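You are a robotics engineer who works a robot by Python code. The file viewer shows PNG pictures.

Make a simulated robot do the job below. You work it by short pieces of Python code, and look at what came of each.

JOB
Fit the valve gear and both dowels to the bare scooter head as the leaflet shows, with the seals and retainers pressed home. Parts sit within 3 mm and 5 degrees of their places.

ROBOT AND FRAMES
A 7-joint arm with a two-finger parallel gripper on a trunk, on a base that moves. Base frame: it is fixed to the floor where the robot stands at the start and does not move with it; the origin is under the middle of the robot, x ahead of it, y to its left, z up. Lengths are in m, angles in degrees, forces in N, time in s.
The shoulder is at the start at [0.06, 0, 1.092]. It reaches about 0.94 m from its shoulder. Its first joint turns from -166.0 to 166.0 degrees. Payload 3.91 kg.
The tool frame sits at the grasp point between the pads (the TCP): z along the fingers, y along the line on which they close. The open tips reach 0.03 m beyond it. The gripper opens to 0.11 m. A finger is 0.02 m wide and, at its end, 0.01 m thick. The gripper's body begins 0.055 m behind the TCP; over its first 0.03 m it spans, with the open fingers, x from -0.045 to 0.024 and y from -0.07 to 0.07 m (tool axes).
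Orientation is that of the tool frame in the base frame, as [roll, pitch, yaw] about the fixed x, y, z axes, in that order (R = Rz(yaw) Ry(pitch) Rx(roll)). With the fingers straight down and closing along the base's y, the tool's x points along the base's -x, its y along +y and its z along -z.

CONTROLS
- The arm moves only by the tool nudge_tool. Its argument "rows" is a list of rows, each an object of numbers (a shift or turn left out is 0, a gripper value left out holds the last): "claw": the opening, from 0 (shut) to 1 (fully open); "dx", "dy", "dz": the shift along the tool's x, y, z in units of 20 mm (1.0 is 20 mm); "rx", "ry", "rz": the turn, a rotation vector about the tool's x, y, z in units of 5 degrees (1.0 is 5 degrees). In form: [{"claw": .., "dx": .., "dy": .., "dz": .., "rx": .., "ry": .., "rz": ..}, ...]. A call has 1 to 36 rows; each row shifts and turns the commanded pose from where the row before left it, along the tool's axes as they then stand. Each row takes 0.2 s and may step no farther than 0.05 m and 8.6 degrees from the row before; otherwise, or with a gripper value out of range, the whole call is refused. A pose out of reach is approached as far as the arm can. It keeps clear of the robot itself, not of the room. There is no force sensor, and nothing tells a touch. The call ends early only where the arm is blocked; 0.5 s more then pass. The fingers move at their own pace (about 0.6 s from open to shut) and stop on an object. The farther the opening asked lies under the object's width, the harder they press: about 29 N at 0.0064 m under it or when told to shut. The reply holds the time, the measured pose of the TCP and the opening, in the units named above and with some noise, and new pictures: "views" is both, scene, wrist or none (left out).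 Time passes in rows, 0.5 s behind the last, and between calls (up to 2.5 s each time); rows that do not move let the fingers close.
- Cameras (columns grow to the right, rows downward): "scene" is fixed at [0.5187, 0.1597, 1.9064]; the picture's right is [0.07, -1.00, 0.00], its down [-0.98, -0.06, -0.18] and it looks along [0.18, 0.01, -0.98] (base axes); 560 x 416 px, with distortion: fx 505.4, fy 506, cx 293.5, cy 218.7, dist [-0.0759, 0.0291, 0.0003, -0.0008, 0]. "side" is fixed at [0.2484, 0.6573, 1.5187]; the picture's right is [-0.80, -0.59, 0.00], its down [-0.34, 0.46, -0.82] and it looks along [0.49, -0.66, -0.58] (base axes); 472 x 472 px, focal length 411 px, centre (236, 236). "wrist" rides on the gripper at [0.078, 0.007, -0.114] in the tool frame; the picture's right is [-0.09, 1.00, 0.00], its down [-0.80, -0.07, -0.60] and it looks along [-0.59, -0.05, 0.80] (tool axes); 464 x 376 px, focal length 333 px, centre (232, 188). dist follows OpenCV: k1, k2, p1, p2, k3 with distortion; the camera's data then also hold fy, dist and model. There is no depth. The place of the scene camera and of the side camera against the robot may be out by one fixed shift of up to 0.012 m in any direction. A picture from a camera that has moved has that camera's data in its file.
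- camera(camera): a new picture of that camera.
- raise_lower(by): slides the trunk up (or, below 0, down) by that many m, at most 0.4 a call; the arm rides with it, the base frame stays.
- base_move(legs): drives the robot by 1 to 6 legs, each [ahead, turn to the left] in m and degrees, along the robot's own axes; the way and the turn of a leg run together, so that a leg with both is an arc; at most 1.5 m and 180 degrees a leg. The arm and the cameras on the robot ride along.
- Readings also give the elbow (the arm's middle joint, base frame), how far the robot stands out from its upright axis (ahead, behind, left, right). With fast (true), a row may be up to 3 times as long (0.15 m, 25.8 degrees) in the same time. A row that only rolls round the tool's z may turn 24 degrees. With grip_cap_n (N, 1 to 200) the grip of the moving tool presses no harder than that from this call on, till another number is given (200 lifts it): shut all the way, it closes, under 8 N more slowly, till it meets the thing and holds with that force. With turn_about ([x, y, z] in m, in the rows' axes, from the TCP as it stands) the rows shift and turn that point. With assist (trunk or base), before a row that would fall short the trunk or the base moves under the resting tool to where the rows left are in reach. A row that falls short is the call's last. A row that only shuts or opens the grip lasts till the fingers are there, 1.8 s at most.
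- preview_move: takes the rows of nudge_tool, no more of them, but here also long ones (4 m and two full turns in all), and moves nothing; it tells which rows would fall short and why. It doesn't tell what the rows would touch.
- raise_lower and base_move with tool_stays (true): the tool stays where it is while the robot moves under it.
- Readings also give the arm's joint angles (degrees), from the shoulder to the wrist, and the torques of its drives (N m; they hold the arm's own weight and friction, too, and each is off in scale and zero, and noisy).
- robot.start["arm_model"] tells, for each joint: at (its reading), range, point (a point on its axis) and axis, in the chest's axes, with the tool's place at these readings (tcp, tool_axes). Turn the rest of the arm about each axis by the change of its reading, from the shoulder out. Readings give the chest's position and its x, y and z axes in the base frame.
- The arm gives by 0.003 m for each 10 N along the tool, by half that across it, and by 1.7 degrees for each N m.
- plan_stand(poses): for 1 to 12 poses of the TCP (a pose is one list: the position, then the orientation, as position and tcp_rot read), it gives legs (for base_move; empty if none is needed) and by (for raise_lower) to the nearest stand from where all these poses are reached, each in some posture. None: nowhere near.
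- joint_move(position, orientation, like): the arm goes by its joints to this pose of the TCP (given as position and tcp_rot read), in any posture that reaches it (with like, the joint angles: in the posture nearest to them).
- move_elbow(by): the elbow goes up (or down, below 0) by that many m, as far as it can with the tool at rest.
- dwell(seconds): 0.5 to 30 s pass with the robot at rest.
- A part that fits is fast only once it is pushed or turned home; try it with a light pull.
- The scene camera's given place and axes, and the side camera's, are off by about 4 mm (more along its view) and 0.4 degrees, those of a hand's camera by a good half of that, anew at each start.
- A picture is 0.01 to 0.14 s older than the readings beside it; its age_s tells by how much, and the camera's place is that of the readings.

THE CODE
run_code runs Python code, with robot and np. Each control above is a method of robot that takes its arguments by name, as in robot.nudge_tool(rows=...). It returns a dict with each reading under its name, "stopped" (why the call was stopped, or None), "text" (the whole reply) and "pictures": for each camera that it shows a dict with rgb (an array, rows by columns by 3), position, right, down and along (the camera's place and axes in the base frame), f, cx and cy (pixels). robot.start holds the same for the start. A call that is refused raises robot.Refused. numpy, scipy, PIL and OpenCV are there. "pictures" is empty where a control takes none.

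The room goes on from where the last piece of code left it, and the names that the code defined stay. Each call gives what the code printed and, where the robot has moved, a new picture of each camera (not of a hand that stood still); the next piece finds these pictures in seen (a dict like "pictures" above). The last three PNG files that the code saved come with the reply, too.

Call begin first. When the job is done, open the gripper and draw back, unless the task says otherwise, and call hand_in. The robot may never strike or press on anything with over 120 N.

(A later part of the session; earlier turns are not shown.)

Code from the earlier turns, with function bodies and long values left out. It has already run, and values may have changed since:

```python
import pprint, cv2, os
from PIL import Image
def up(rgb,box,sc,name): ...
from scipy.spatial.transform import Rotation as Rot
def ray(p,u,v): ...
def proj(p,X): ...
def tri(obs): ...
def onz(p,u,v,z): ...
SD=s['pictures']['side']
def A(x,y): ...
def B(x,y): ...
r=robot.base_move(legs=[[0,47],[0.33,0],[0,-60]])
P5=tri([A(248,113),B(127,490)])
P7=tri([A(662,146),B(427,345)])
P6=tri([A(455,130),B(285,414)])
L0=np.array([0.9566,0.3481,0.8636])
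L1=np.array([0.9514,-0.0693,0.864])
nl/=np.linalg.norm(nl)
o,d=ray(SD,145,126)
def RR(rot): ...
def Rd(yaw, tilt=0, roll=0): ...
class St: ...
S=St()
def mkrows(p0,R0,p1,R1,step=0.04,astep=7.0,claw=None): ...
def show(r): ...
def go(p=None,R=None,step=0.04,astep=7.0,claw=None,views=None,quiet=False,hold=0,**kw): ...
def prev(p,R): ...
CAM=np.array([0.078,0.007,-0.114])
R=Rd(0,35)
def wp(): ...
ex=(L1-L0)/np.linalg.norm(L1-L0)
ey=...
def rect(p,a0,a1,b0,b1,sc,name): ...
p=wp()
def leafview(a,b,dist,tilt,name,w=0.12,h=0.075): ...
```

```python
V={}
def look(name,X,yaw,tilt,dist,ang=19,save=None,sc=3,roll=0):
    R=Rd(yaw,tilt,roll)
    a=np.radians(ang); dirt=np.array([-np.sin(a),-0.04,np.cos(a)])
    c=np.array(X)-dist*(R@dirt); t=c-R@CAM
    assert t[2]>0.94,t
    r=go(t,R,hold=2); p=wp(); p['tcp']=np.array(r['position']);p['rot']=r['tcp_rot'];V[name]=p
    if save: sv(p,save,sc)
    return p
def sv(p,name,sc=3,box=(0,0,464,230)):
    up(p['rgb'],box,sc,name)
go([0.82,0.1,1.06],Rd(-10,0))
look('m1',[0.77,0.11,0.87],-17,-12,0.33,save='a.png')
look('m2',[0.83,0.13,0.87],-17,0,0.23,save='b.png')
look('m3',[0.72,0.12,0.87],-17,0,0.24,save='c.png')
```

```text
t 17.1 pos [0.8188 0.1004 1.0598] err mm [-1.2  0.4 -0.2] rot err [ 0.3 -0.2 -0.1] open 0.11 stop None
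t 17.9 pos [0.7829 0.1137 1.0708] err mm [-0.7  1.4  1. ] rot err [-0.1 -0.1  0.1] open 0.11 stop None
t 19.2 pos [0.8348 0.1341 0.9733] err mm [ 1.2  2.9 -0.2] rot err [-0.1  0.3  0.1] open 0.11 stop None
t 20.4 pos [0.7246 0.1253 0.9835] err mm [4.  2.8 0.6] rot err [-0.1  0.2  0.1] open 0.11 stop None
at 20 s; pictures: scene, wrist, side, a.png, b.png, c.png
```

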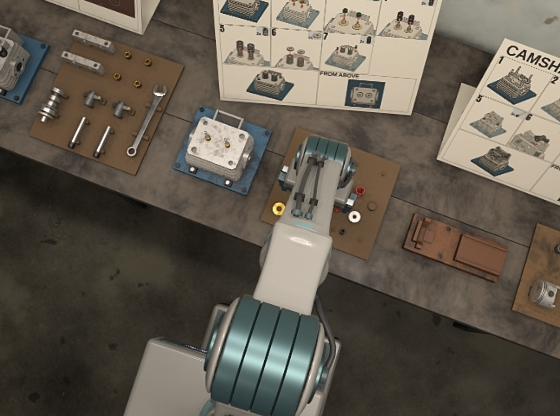

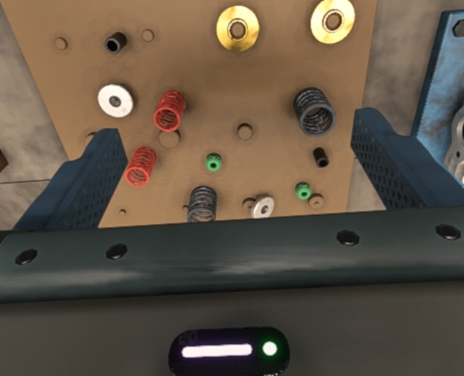

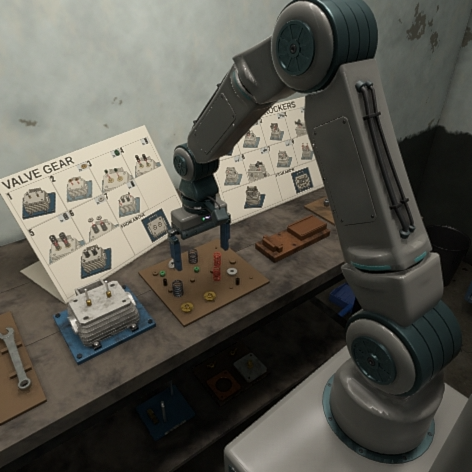

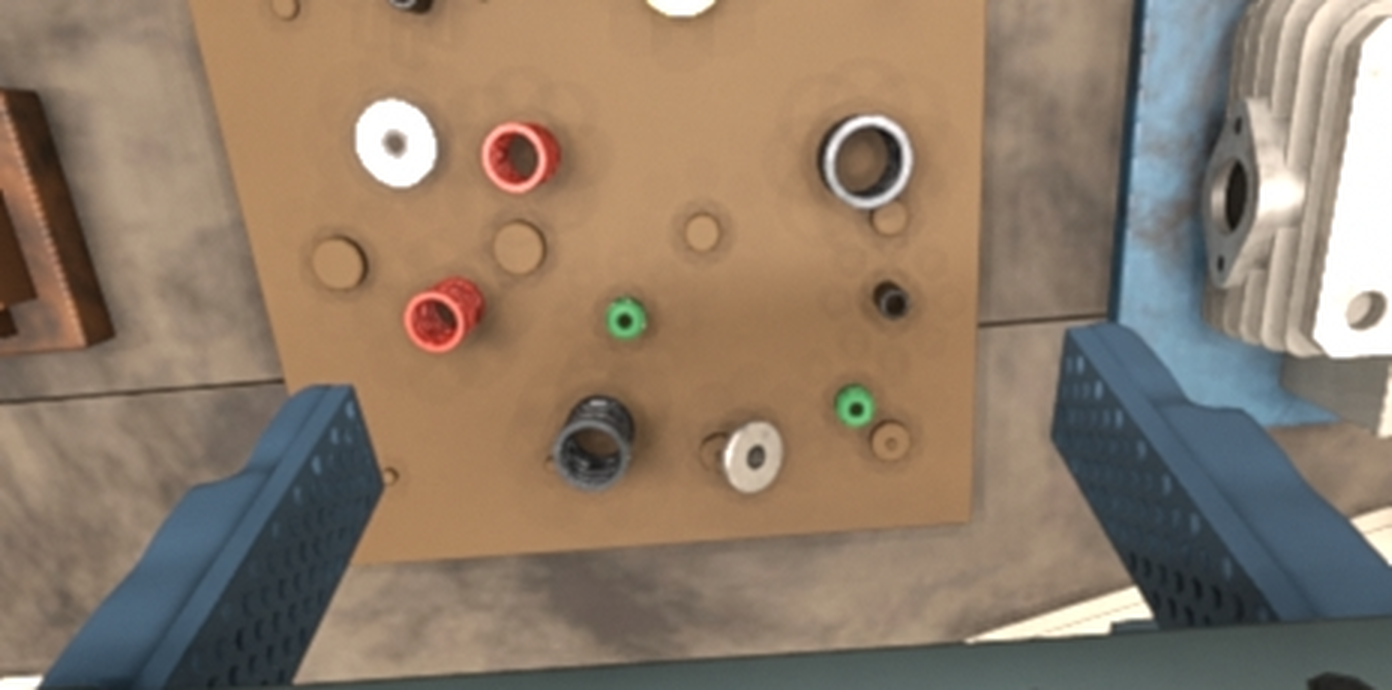

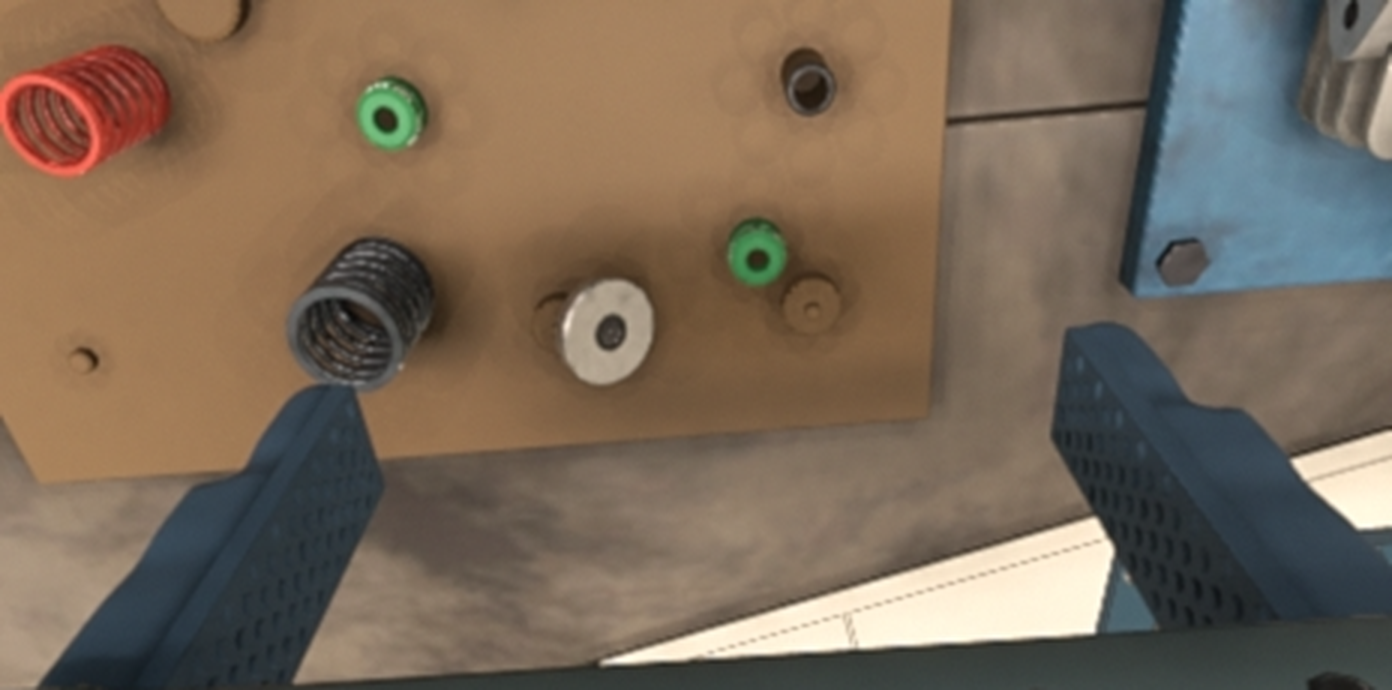

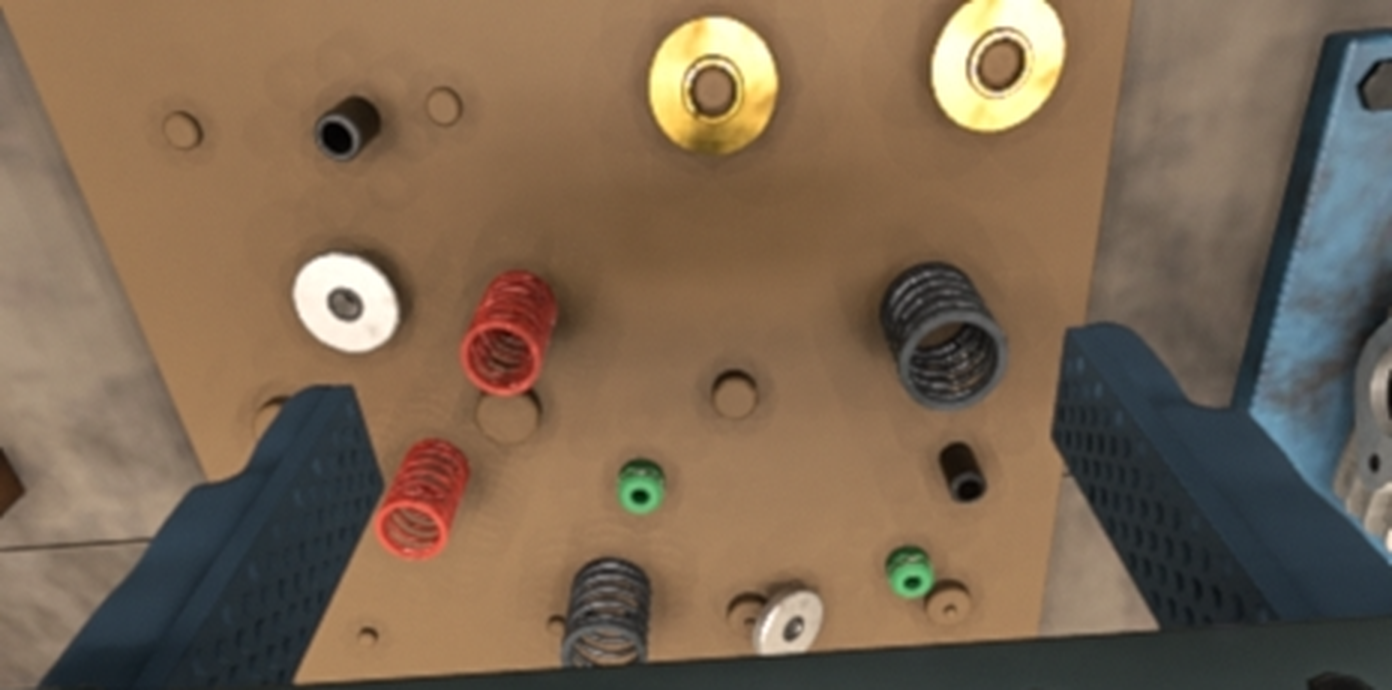

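```python
for i in range(8):
    r=robot.nudge_tool(rows=[dict(dx=0.0)],views='wrist');p=r['pictures']['wrist']
    print(r['t'],r['position'],r['tcp_rot'],p['position'],p['along'],r['opening'],r['chest position'])
for i in range(4):
    p=wp();print(p['position'],p['along'],p['right'])
for i in range(4):
    r=robot.dwell(seconds=0.5);print(r['t'],r['position'],r['tcp_rot'],r['joint angles'],r['joint torques'])
```

```text
20.6 [0.7245, 0.1252, 0.9835] [-179.8, -0.2, 163.1] [0.6527 0.1532 1.098 ] [ 0.5508 -0.2244 -0.8039] 0.11 [0.2252, 0.2454, 1.0924]
20.9 [0.7245, 0.1253, 0.9836] [-179.8, -0.2, 163.1] [0.6528 0.1532 1.0981] [ 0.5506 -0.2243 -0.8041] 0.11 [0.2251, 0.2454, 1.0924]
21.2 [0.7245, 0.1253, 0.9836] [-179.8, -0.2, 163.1] [0.6528 0.1532 1.0981] [ 0.5506 -0.2244 -0.804 ] 0.11 [0.2251, 0.2454, 1.0924]
21.5 [0.7246, 0.1253, 0.9836] [-179.8, -0.2, 163.1] [0.6528 0.1532 1.0981] [ 0.5506 -0.2243 -0.804 ] 0.11 [0.2251, 0.2454, 1.0924]
21.8 [0.7245, 0.1253, 0.9836] [-179.8, -0.2, 163.1] [0.6528 0.1532 1.0981] [ 0.5506 -0.2244 -0.804 ] 0.11 [0.2251, 0.2454, 1.0924]
22.1 [0.7246, 0.1253, 0.9836] [-179.8, -0.2, 163.1] [0.6528 0.1532 1.0981] [ 0.5506 -0.2244 -0.804 ] 0.11 [0.2251, 0.2454, 1.0924]
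22.4 [0.7246, 0.1253, 0.9836] [-179.8, -0.2, 163.1] [0.6528 0.1532 1.0981] [ 0.5506 -0.2244 -0.804 ] 0.11 [0.2251, 0.2454, 1.0924]
22.7 [0.7246, 0.1253, 0.9836] [-179.8, -0.2, 163.1] [0.6528 0.1532 1.0981] [ 0.5506 -0.2244 -0.804 ] 0.11 [0.2251, 0.2454, 1.0924]
[0.6528 0.1532 1.0981] [ 0.5506 -0.2244 -0.804 ] [ 0.3741  0.9274 -0.0025]
[0.6528 0.1532 1.0981] [ 0.5506 -0.2244 -0.804 ] [ 0.3741  0.9274 -0.0025]
[0.6528 0.1532 1.0981] [ 0.5506 -0.2244 -0.804 ] [ 0.3741  0.9274 -0.0025]
[0.6528 0.1532 1.0981] [ 0.5506 -0.2244 -0.804 ] [ 0.3741  0.9274 -0.0025]
23.2 [0.7246, 0.1253, 0.9836] [-179.8, -0.2, 163.1] [4.0, 24.7, 3.9, 113.3, -2.6, 42.3, 5.5] [-0.22, -15.14, 0.61, -6.61, 0.0, 0.07, 0.06]
23.7 [0.7246, 0.1253, 0.9836] [-179.8, -0.2, 163.1] [4.0, 24.7, 3.9, 113.3, -2.6, 42.3, 5.5] [0.13, -14.82, 0.51, -6.65, -0.07, 0.08, 0.09]
24.2 [0.7246, 0.1253, 0.9836] [-179.8, -0.2, 163.1] [4.0, 24.7, 3.9, 113.3, -2.6, 42.3, 5.5] [0.37, -15.01, 0.15, -6.21, -0.01, 0.1, 0.16]
24.8 [0.7246, 0.1253, 0.9836] [-179.8, -0.2, 163.1] [4.0, 24.7, 3.9, 113.3, -2.6, 42.3, 5.5] [0.21, -14.83, 0.31, -6.76, -0.01, 0.03, 0.14]
at 25 s; pictures: scene, wrist, side
```

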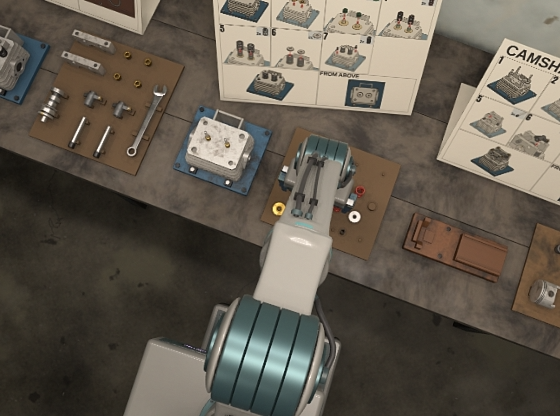

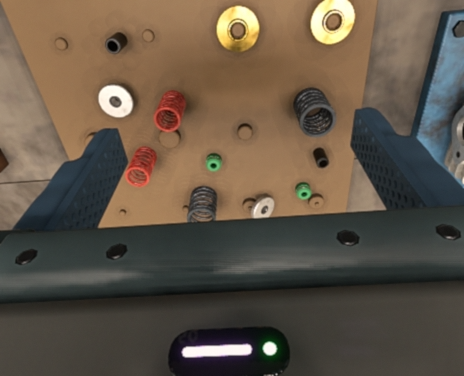

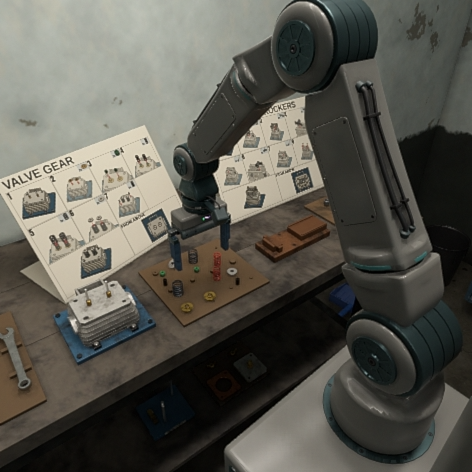

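```python
def sync():
    r=S.last;S.p=np.array(r['position']);S.R=RR(r['tcp_rot'])
def mv(p=None,R=None,fine=2,tol=0.00025,quiet=False,**kw):
    p=S.p.copy() if p is None else np.array(p,float);R=S.R.copy() if R is None else R
    sync(); r=go(p,R,quiet=True,hold=1,**kw)
    for i in range(fine):
        e=np.linalg.norm(np.array(r['position'])-p);a=np.degrees(Rot.from_matrix(RR(r['tcp_rot'])@R.T).magnitude())
        if e<tol and a<0.2:break
        sync(); r=go(p,R,quiet=True,hold=1)
    if not quiet:show(r)
    return r
def look(name,X,yaw,tilt,dist,ang=19,save=None,sc=3,roll=0,zmin=0.945):
    R=Rd(yaw,tilt,roll)
    a=np.radians(ang); dirt=np.array([-np.sin(a),-0.04,np.cos(a)])
    c=np.array(X)-dist*(R@dirt); t=c-R@CAM
    assert t[2]>zmin,t
    r=mv(t,R,fine=0); r=robot.dwell(seconds=0.5);S.last=r; p=wp(); p['tcp']=np.array(r['position']);p['rot']=r['tcp_rot'];V[name]=p
    if save: sv(p,save,sc)
    return p
S.last=r
look('m4',[0.77,0.11,0.87],35,0,0.28,save='a.png')
look('m5',[0.77,0.11,0.87],75,5,0.28)
look('m6',[0.83,0.13,0.87],-17,25,0.25,save='b.png')
look('m7',[0.77,0.11,0.87],-65,0,0.28)
look('m8',[0.77,0.11,0.87],-105,5,0.28,save='c.png')
```

```text
t 26.7 pos [0.7526 0.1044 1.0204] err mm [-4.2 -1.5 -0.3] rot err [-0.  -0.1 -0. ] open 0.11 stop None
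t 28.9 pos [0.7596 0.0846 1.0198] err mm [ 0.5 -1.1  0.8] rot err [0.1 0.2 0.1] open 0.11 stop None
t 32.8 pos [0.7783 0.1482 0.978 ] err mm [-0.2 -0.7 -1.5] rot err [ 0.3 -0.1  0.3] open 0.11 stop None
t 35.3 pos [0.7663 0.1242 1.0204] err mm [-1.9  0.5 -0.3] rot err [-0.1 -0.2 -0.2] open 0.11 stop None
t 37.6 pos [0.7823 0.1337 1.022 ] err mm [ 1.4 -0.6  3. ] rot err [-0.1  0.1 -0.1] open 0.11 stop None
at 38 s; pictures: scene, wrist, side, a.png, b.png, c.png
```

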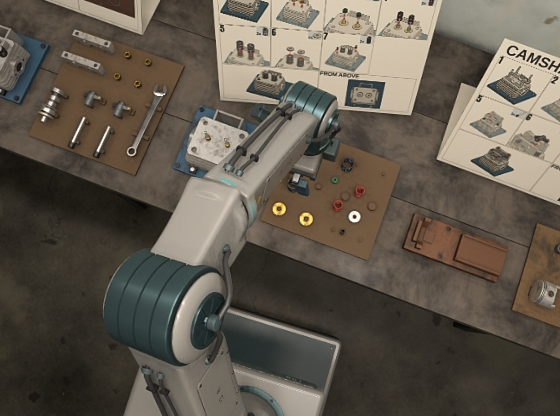

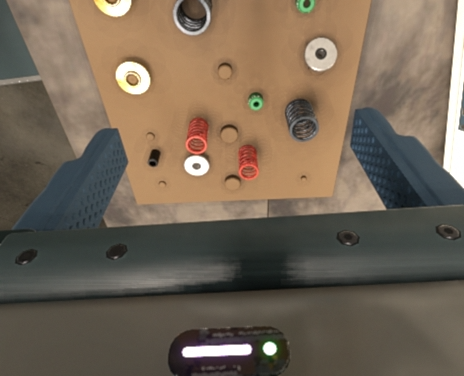

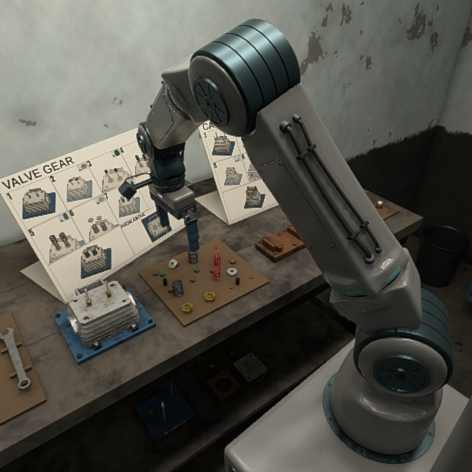

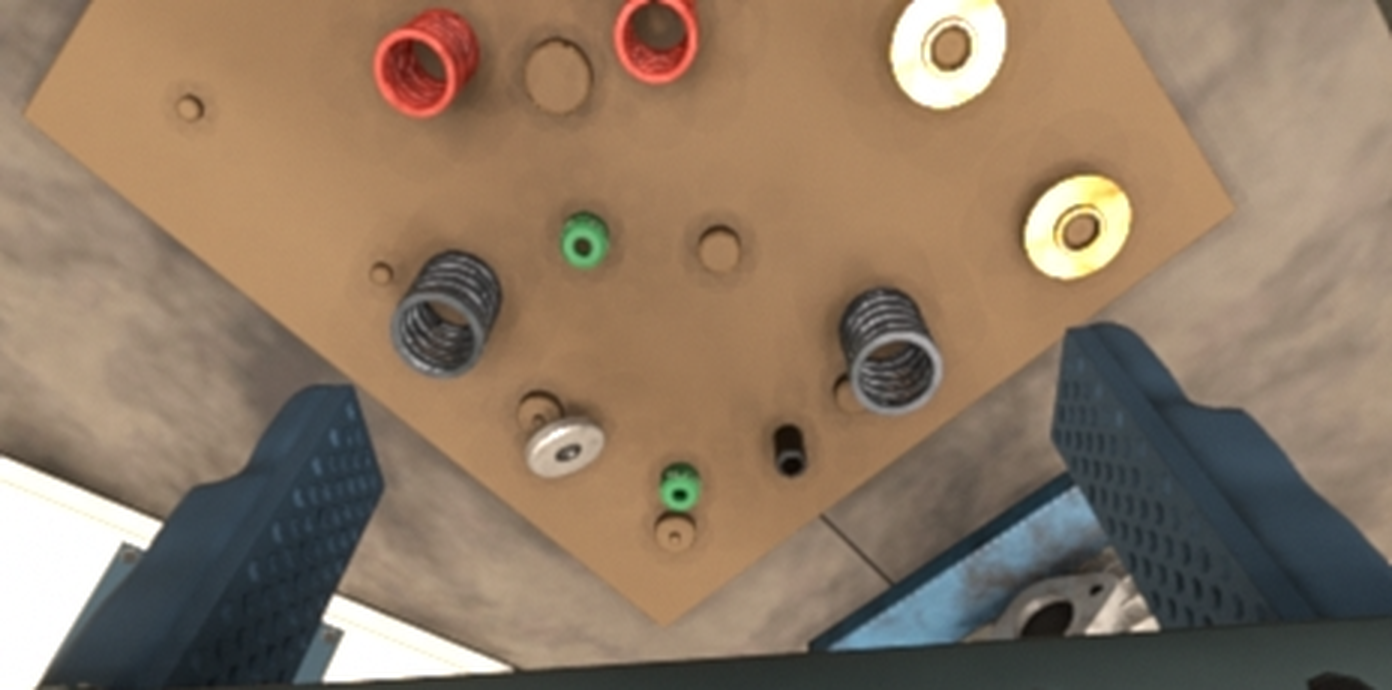

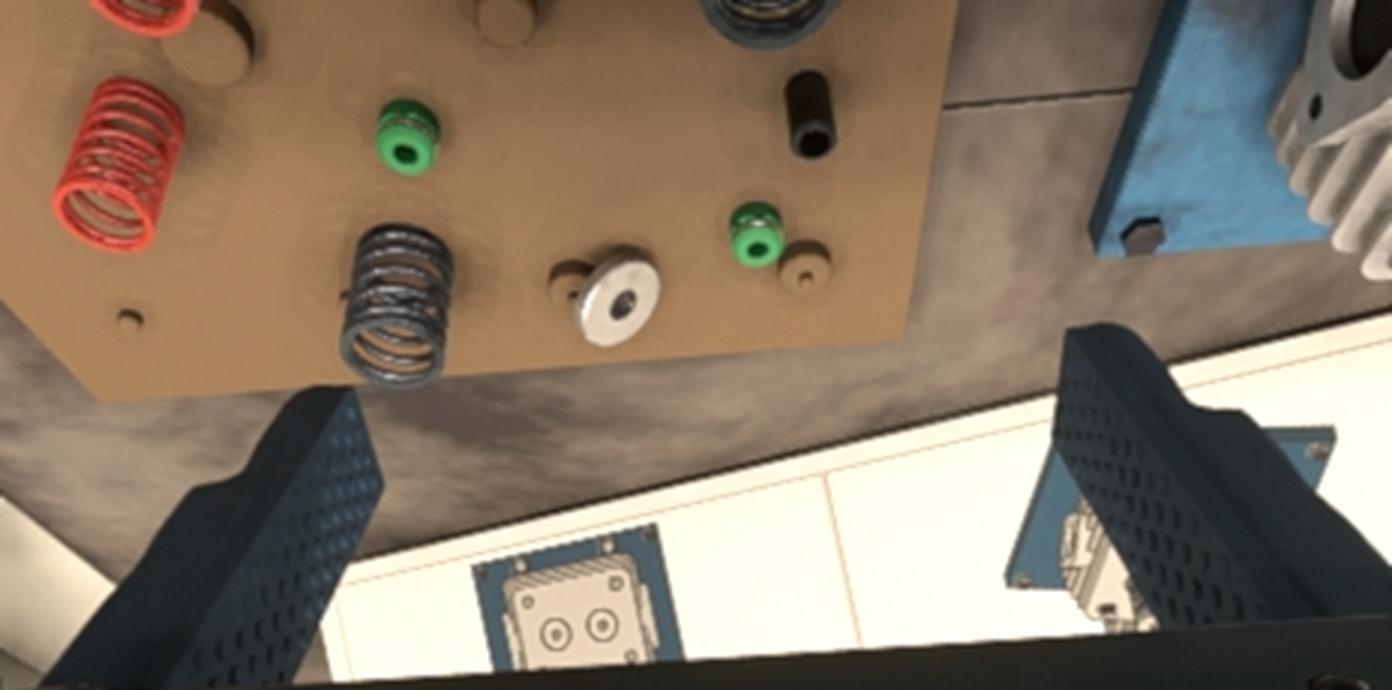

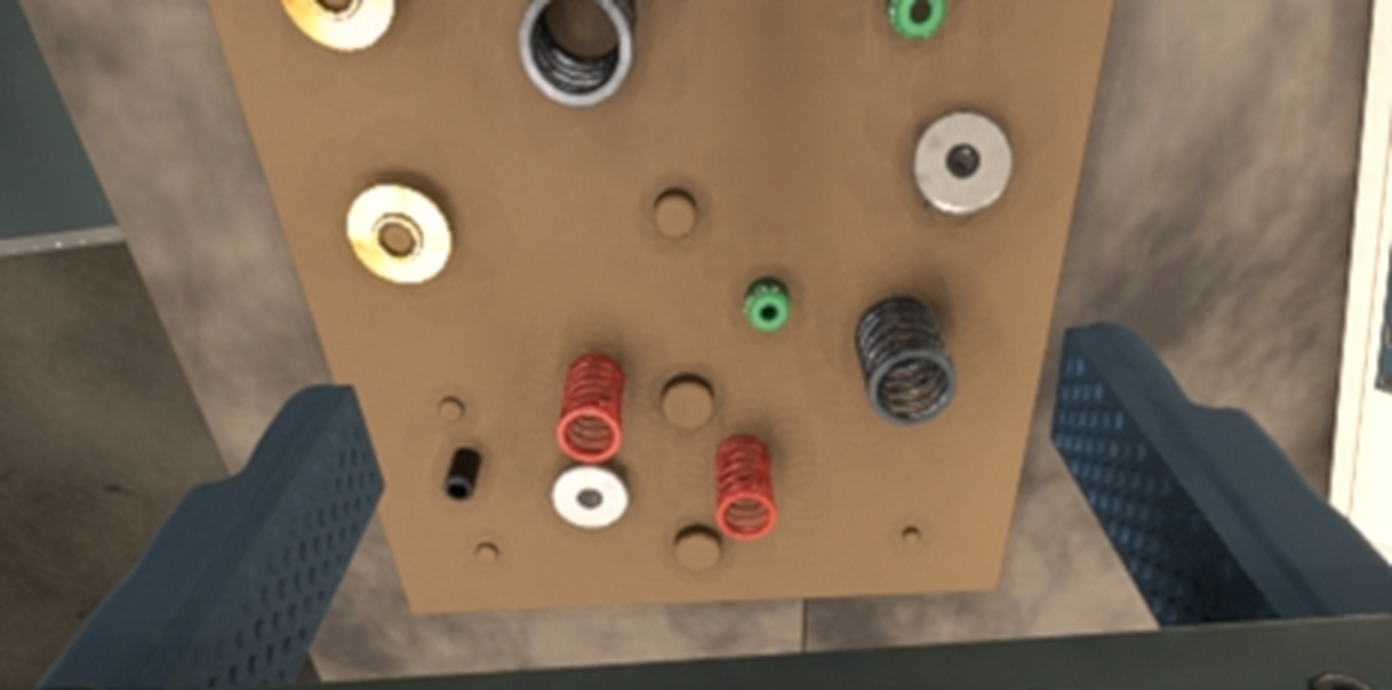

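```python
mv([0.78,0.2,1.08],Rd(-60,0),fine=0)
H=[0.838,0.333,0.94]
look('h1',H,-60,0,0.24,zmin=1.03,ang=23)
look('h2',H,-17,-15,0.23,zmin=1.03,ang=23,save='a.png')
look('h3',H,-17,15,0.26,zmin=1.03,ang=20,save='b.png')
look('h4',H,30,0,0.24,zmin=1.03,ang=23)
look('h5',H,70,5,0.25,zmin=1.03,ang=23,save='c.png')
print(S.last['text'])
```

```text
t 40.1 pos [0.7784 0.1998 1.0789] err mm [-1.6 -0.2 -1.1] rot err [ 0.2 -0.3  0.3] open 0.11 stop None
t 41.9 pos [0.8323 0.3478 1.0482] err mm [-0.1 -0.2  1.3] rot err [ 0.1  0.  -0.3] open 0.11 stop None
t 44.3 pos [0.8538 0.3316 1.0377] err mm [1.9 0.5 0.2] rot err [ 0.1 -0.   0.2] open 0.11 stop None
t 46.5 pos [0.7956 0.3496 1.0616] err mm [-1.   0.4 -1.5] rot err [0.5 0.3 0.1] open 0.11 stop None
t 49.0 pos [0.8241 0.3263 1.0484] err mm [ 1.1 -1.1  1.5] rot err [-0.4 -0.3  0.1] open 0.11 stop None
t 51.1 pos [0.824  0.3069 1.0544] err mm [-1.   0.8  0.4] rot err [-0.3 -0.1  0.1] open 0.11 stop None
t: 51.6
position: [0.8241, 0.3074, 1.0543]
tcp_rot: [-179.7, 4.8, -109.8]
opening: 0.11
joint angles: [-12.1, 29.6, 9.8, 91.5, -0.8, 56.8, -62.0]
joint torques: [0.27, -17.36, 1.08, -7.49, 0.02, 0.05, 0.17]
elbow: [0.5018, 0.2328, 1.4044]
trunk travel left (down, up): [-0.537, 0.073]
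robot x, y, heading: [0.2264, 0.2433, -12.6]
stands out: [0.643, 0.25, 0.258, 0.258]
chest position: [0.2251, 0.2456, 1.0922]
chest axes: [[0.975, -0.2222, 0.0], [0.2222, 0.975, -0.0002], [0.0, 0.0002, 1.0]]
at 52 s; pictures: scene, wrist, side, a.png, b.png, c.png
```

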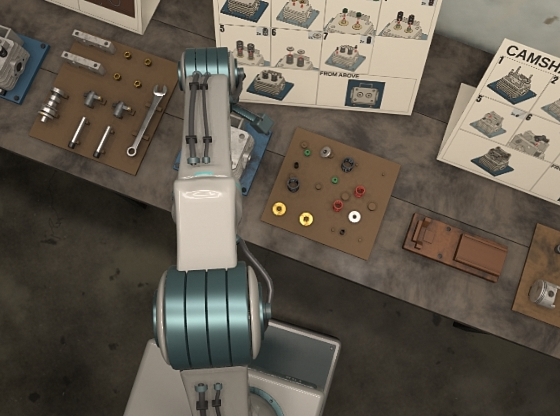

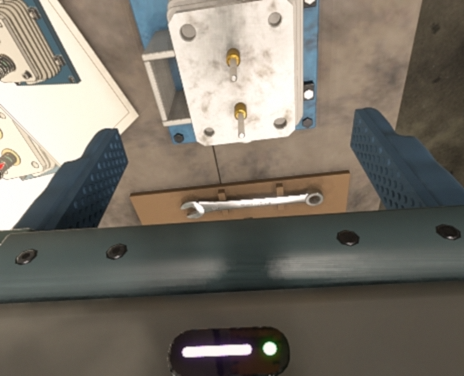

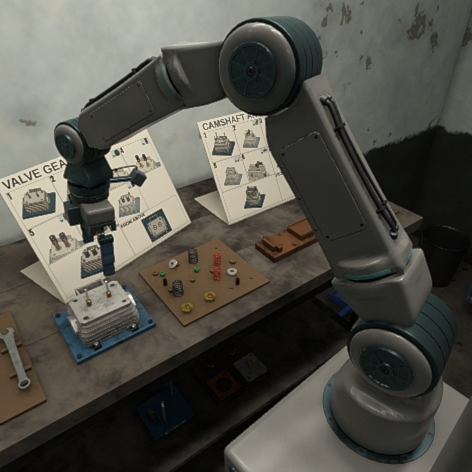

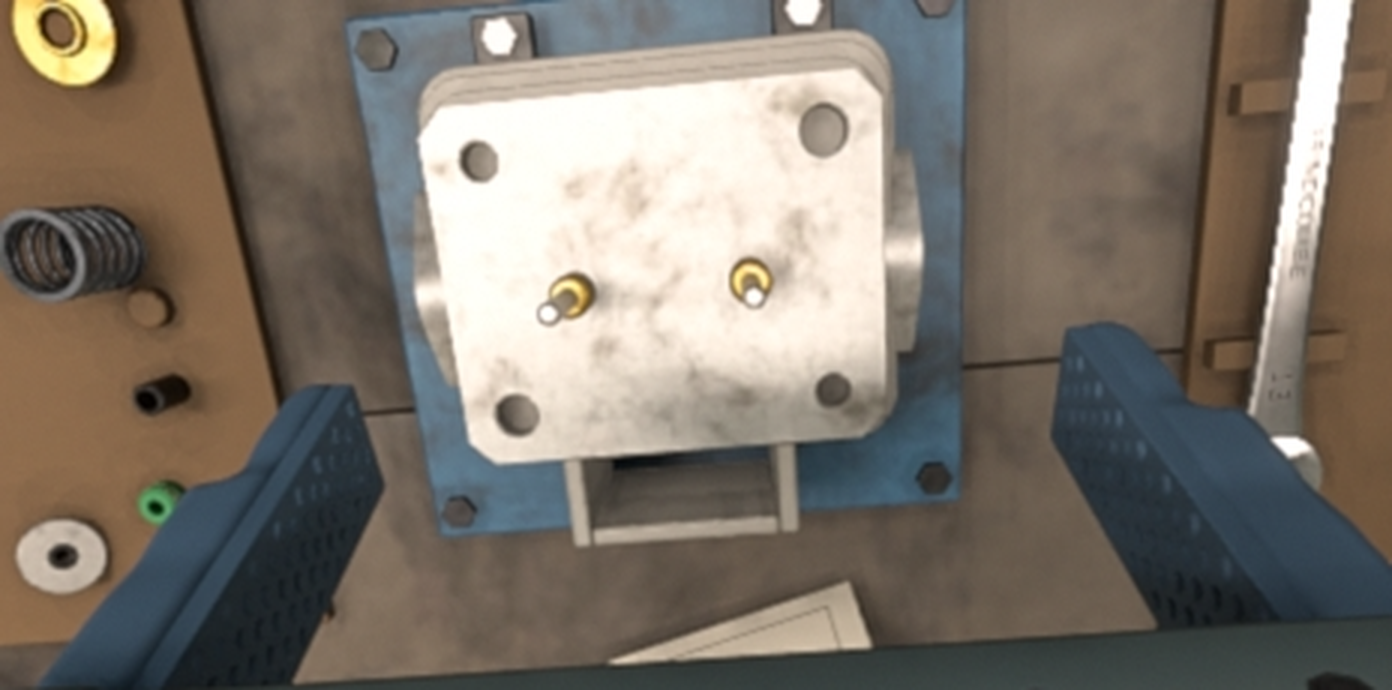

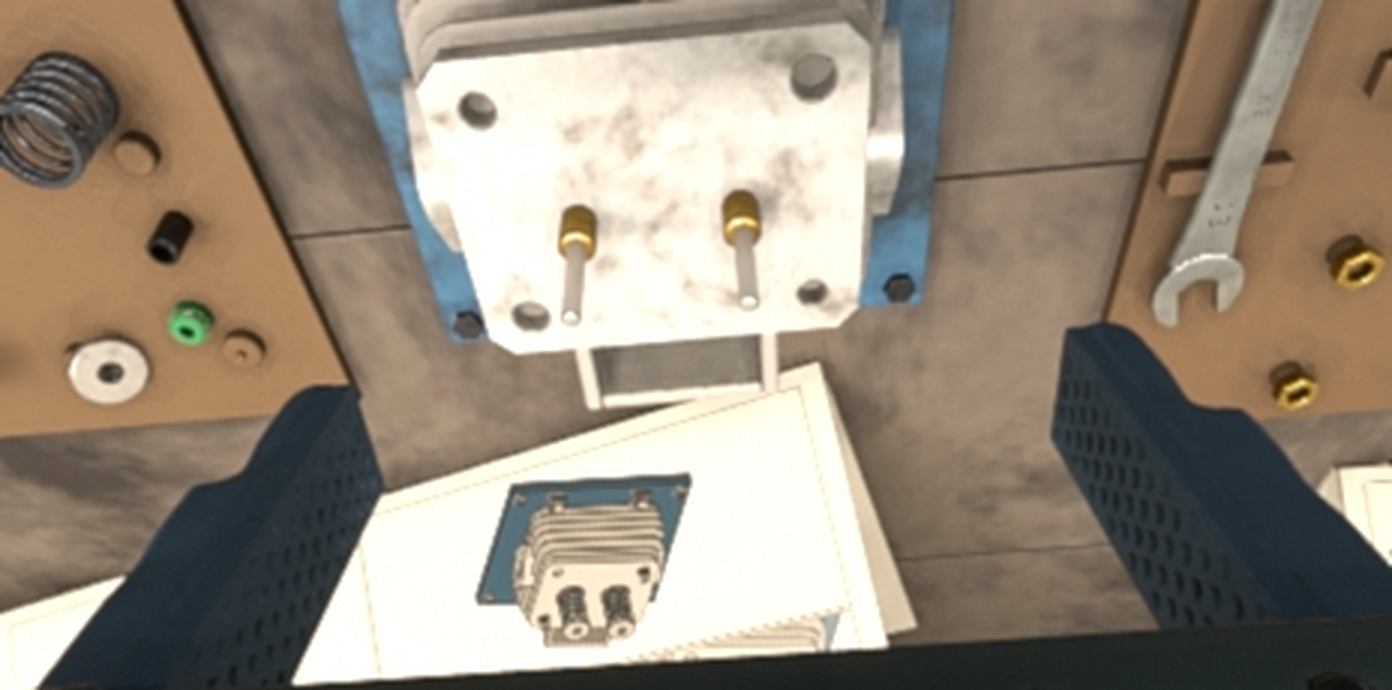

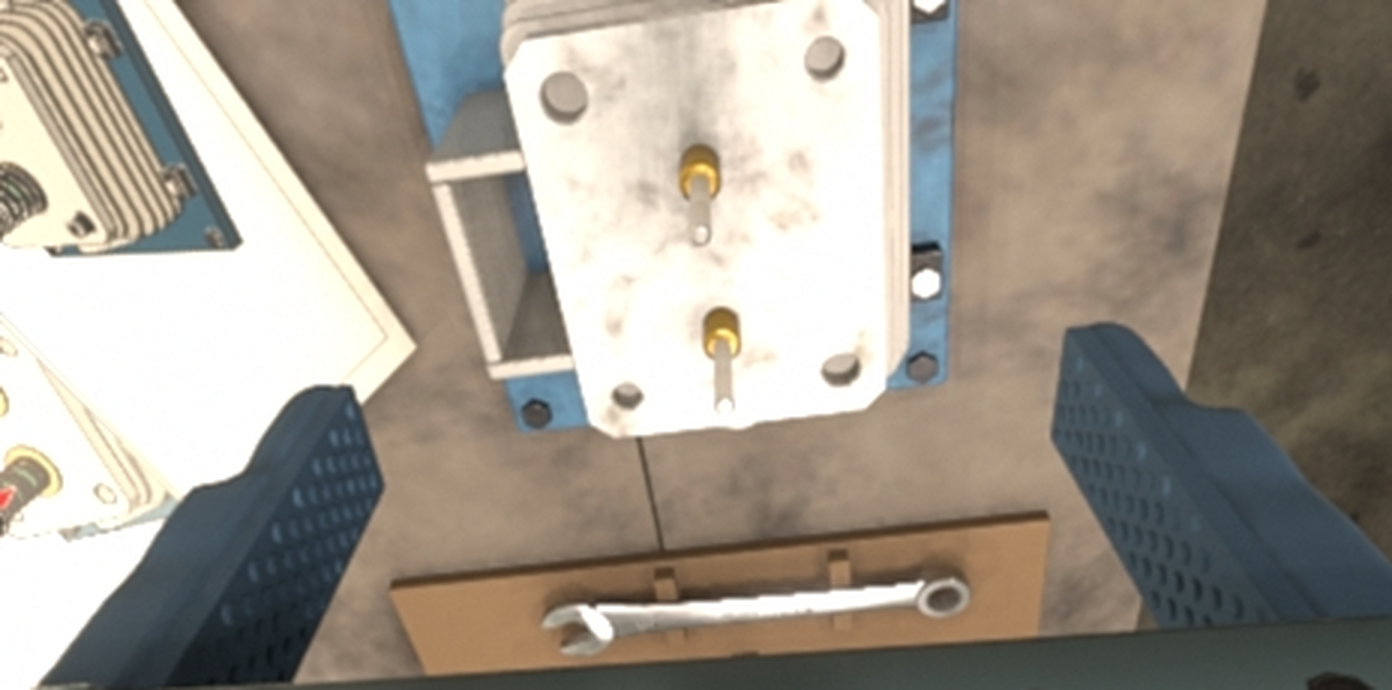

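```python
def stack(names,fn,sc=3):
    ims=[np.array(Image.fromarray(V[n]['rgb'][:230]).resize((464*sc,230*sc),Image.LANCZOS)) for n in names]
    Image.fromarray(np.vstack(ims)).save(fn)
sv(V['m5'],'a.png');sv(V['m7'],'b.png');stack(['h1','h4'],'c.png')
```

```text
at 52 s; pictures: a.png, b.png, c.png
```

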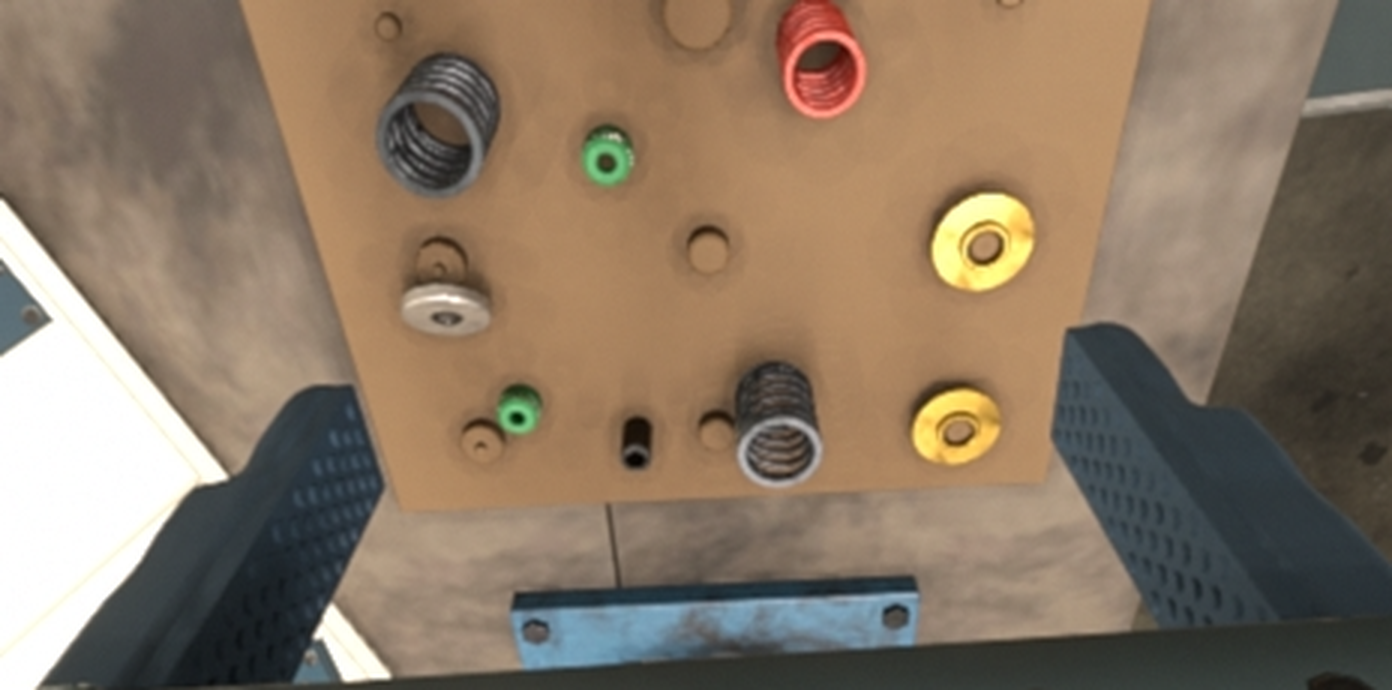

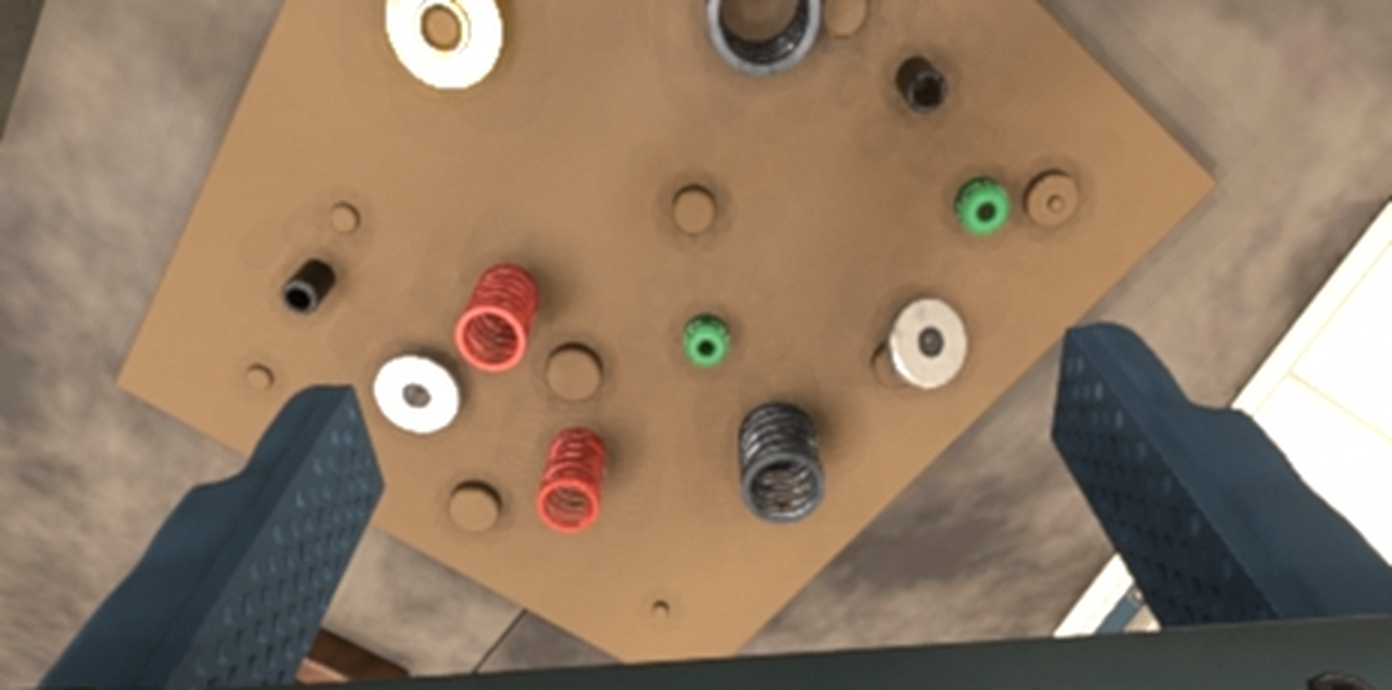

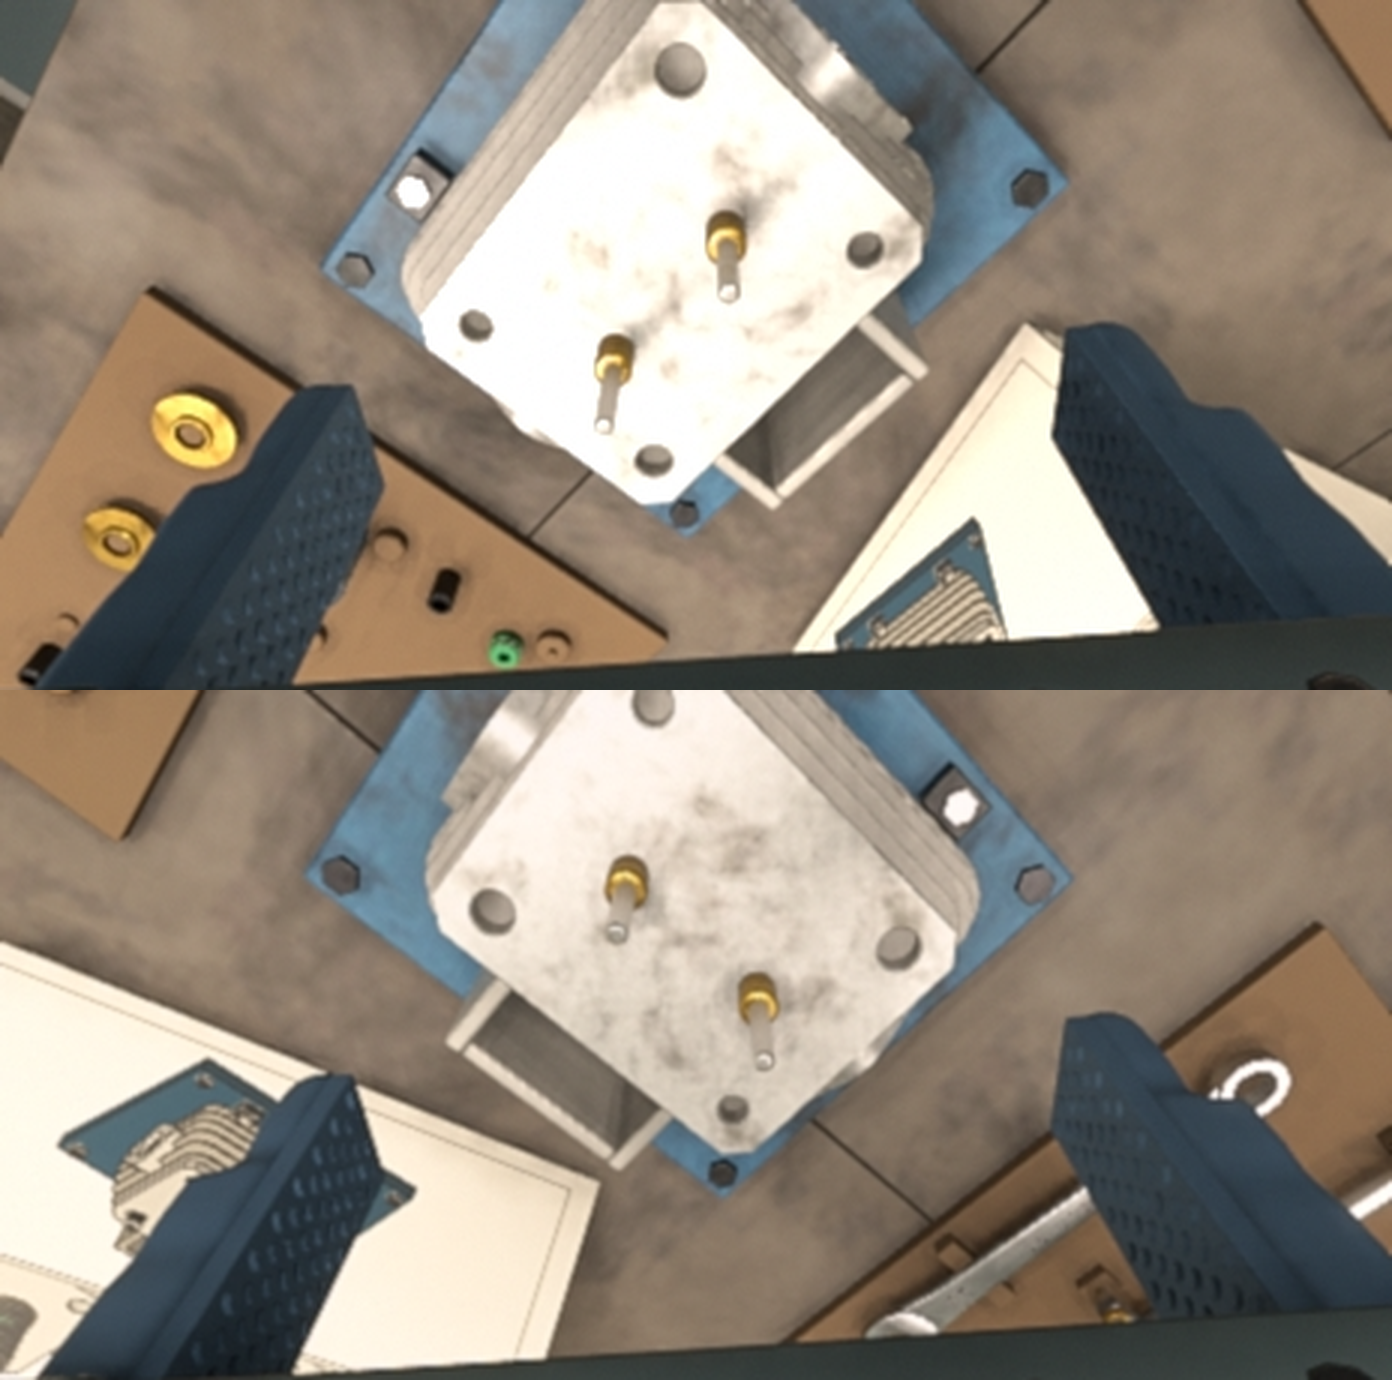

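```python
from scipy.optimize import least_squares
O={
'seal1':dict(m1=(856,409),m2=(758,260),m3=(911,579),m4=(680,494),m5=(517,417),m6=(758,249),m7=(986,211),m8=(920,10),h1=(504,657),h2=(156,507),h3=(187,331)),
'seal2':dict(m1=(625,320),m2=(386,118),m3=(640,495),m4=(583,246),m5=(606,162),m6=(406,151),m7=(706,347),m8=(768,312)),
'ret1':dict(m1=(757,457),m2=(611,332),m3=(794,628),m4=(568,453),m5=(446,318),m6=(624,304),m7=(931,342),m8=(963,160),h2=(62,555),h3=(111,372)),
'ret2':dict(m1=(395,143),m3=(345,303),m7=(417,396),m8=(590,498)),
'seat1':dict(m3=(999,63),m4=(1079,229),m5=(958,430),h1=(191,434),h2=(60,27)),
'seat2':dict(m3=(713,90),m4=(950,46),m5=(985,245),m7=(441,26),m8=(397,237),h1=(118,541)),
'dow1':dict(m1=(894,303),m2=(811,89),m3=(968,486),m4=(791,463),m5=(635,457),m6=(814,140),m7=(927,91),h2=(149,399),h3=(164,250)),
'dow2':dict(m3=(338,137),m7=(300,296),m8=(459,487)),
'in1':dict(m1=(517,158),m3=(503,358),m4=(656,42),m5=(825,74),m7=(491,338),m8=(589,434)),
'in2':dict(m1=(436,320),m2=(51,124),m3=(411,527),m4=(415,73),m6=(104,214),m7=(568,506),m8=(745,514)),
'out1':dict(m1=(868,161),m3=(952,361),m4=(895,373),m5=(780,450),m8=(576,46)),
'out2':dict(m1=(592,453),m2=(346,338),m4=(438,335),m5=(431,145),m6=(392,351),m7=(782,487),m8=(911,386)),
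'pegc':dict(m1=(702,233),m3=(735,397),m4=(719,251),m5=(708,253),m7=(693,211),m8=(675,214)),
'pegr':dict(m1=(892,443),m2=(813,310),m3=(951,608),m4=(675,538),m5=(480,445),m6=(807,277),m7=(1055,203)),
'pegs':dict(m2=(82,361),m3=(367,636),m4=(189,108),m6=(128,320),m7=(660,610),m8=(911,535)),
'pegd':dict(m3=(443,107),m7=(344,218),m8=(451,409)),
'mcA':dict(m1=(969,521),m2=(929,417),m4=(664,627),m5=(402,512),m6=(904,339),m7=(1215,183),h4=(122,149)),
'tipL':dict(h1=(729,292),h2=(755,297),h3=(749,300),h4=(765,369),h5=(725,406)),
'tipR':dict(h1=(604,425),h2=(548,314),h3=(571,317),h4=(618,242),h5=(701,236)),
'hFL':dict(h1=(681,69),h2=(823,129),h3=(814,77),h4=(898,257),h5=(841,368)),
'hFR':dict(h1=(476,325),h2=(479,161),h3=(478,110),h5=(825,57)),
'hBR':dict(h1=(654,459),h2=(517,415),h3=(531,316),h4=(493,221),h5=(564,97)),
'hBL':dict(h1=(865,249),h2=(832,389),h3=(812,292),h4=(733,418),h5=(627,394)),
'bBR':dict(h1=(683,514),h2=(458,512),h3=(467,325),h4=(341,186),m2=(1184,262),m6=(1144,237),m5=(535,632)),
'bBL':dict(h1=(1030,189),h2=(934,479),h3=(900,289),h4=(722,484),h5=(537,413)),
}
names=list(O);vn=list(V)
def corr(p,c,e=None):
    q=dict(p);M=np.stack([p['right'],p['down'],p['along']],1).astype(float)
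    U,_,Vt=np.linalg.svd(M);M=U@Vt
    q['position']=np.array(p['position'])+M@c[:3]
    M=M@Rot.from_rotvec(c[3:6]).as_matrix()
    if e is not None:
        q['position']=q['position']+e[:3];M=Rot.from_rotvec(e[3:]).as_matrix()@M
    q['right'],q['down'],q['along']=M.T
    if len(c)>6:q['f']=p['f']*(1+c[6])
    return q
X0=np.array([tri([(V[v],u/3-.5,w/3-.5) for v,(u,w) in O[n].items()])[0] for n in names])
def res(x,free,sp=0.0004,sr=0.001):
    c=x[:7];X=x[7:7+3*len(names)].reshape(-1,3);E=x[7+3*len(names):].reshape(-1,6)
    C={v:corr(V[v],c,E[i] if free else None) for i,v in enumerate(vn)}
    out=[]
    for n,Xi in zip(names,X):
        for v,(u,w) in O[n].items(): out+=list((proj(C[v],Xi)-[u/3-.5,w/3-.5])/0.35)
    out+=list(c[:3]/0.003)+list(c[3:6]/0.006)+[c[6]/0.003]
    if free: out+=list((E/np.array([sp]*3+[sr]*3)).ravel())
    return np.array(out)
nobs=sum(len(o) for o in O.values())*2
for free in (0,1):
    x0=np.r_[np.zeros(7),X0.ravel(),np.zeros(6*len(vn)*free)]
    print('start rms',np.sqrt(np.mean(res(x0,free)[:nobs]**2))*.35)
    sol=least_squares(res,x0,args=(free,),loss='soft_l1',x_scale=0.001)
    print(free,'rms px',np.sqrt(np.mean(sol.fun[:nobs]**2))*.35,'c',sol.x[:3]*1000,np.degrees(sol.x[3:6]),sol.x[6])
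    cov=np.linalg.inv(sol.jac.T@sol.jac);print('sd',np.sqrt(np.diag(cov))[:7]*1000)
X=sol.x[7:7+3*len(names)].reshape(-1,3);PT=dict(zip(names,X));CC=sol.x[:7]
for n in names:print(n,PT[n])
E=sol.x[7+3*len(names):].reshape(-1,6)
for v,e in zip(vn,E):print(v,np.round(e[:3]*1000,2),np.round(np.degrees(e[3:]),2))
VC={v:corr(V[v],CC,e) for v,e in zip(vn,E)}
```

```text
start rms 1.2802073606777358
0 rms px 0.7422872422044873 c [-1.765   0.0055 -1.1946] [-0.261   0.2041 -0.4451] 0.003050242104820307
sd [0.3381 0.5004 0.935  1.5501 1.1472 0.8075 3.1574]
start rms 1.2802073606777358
1 rms px 0.2173177712227294 c [-1.7464  1.4089  0.41  ] [ 0.029   0.1362 -0.3369] 0.0009195386453654842
sd [0.3892 0.7779 1.0745 1.5865 1.4194 1.4893 2.3381]
seal1 [0.8397 0.1443 0.8663]
seal2 [0.7835 0.0826 0.8664]
ret1 [0.843  0.1069 0.8676]
ret2 [0.708  0.037  0.8642]
seat1 [0.7131 0.1953 0.8664]
seat2 [0.6956 0.1378 0.8666]
dow1 [0.8091 0.1659 0.8732]
dow2 [0.6739 0.061  0.8733]
in1 [0.7263 0.0749 0.8887]
in2 [0.7593 0.0311 0.8879]
out1 [0.7645 0.1689 0.888 ]
out2 [0.8161 0.0587 0.8879]
pegc [0.7677 0.1162 0.8617]
pegr [0.857  0.1521 0.8628]
pegs [ 0.8048 -0.0206  0.8586]
pegd [0.6786 0.0802 0.8583]
mcA [0.8979 0.1706 0.8566]
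tipL [0.8373 0.3469 0.9583]
tipR [0.8251 0.3065 0.9588]
hFL [0.813  0.3741 0.9162]
hFR [0.7899 0.297  0.9167]
hBR [0.8477 0.2797 0.9168]
hBL [0.8709 0.3566 0.9165]
bBR [0.8768 0.2337 0.8633]
bBL [0.9218 0.3791 0.8614]
m1 [ 0.27 -0.3   2.03] [-0.03 -0.05 -0.01]
m2 [-0.84 -0.14 -0.71] [-0.02  0.1  -0.01]
m3 [-0.29  0.81 -0.68] [0.05 0.02 0.01]
m4 [ 0.21 -0.23 -0.59] [-0.03 -0.01 -0.02]
m5 [-0.19  0.28  0.08] [0.03 0.04 0.01]
m6 [ 0.45  0.35 -0.01] [ 0.03 -0.02  0.02]
m7 [-0.19  0.31  0.68] [0.01 0.01 0.04]
m8 [ 0.18 -0.29 -0.18] [-0.02 -0.04 -0.01]
h1 [ 0.08 -0.14 -0.39] [ 0.01 -0.03  0.02]
h2 [ 0.22 -0.27  0.45] [-0.05 -0.   -0.  ]
h3 [-0.25 -0.1   0.13] [-0.04  0.02  0.01]
h4 [-0.39  0.03  0.42] [-0.02  0.04 -0.01]
h5 [ 0.4   0.14 -0.05] [ 0.03 -0.05 -0.01]
at 52 s; pictures: none, as the robot has not moved
```

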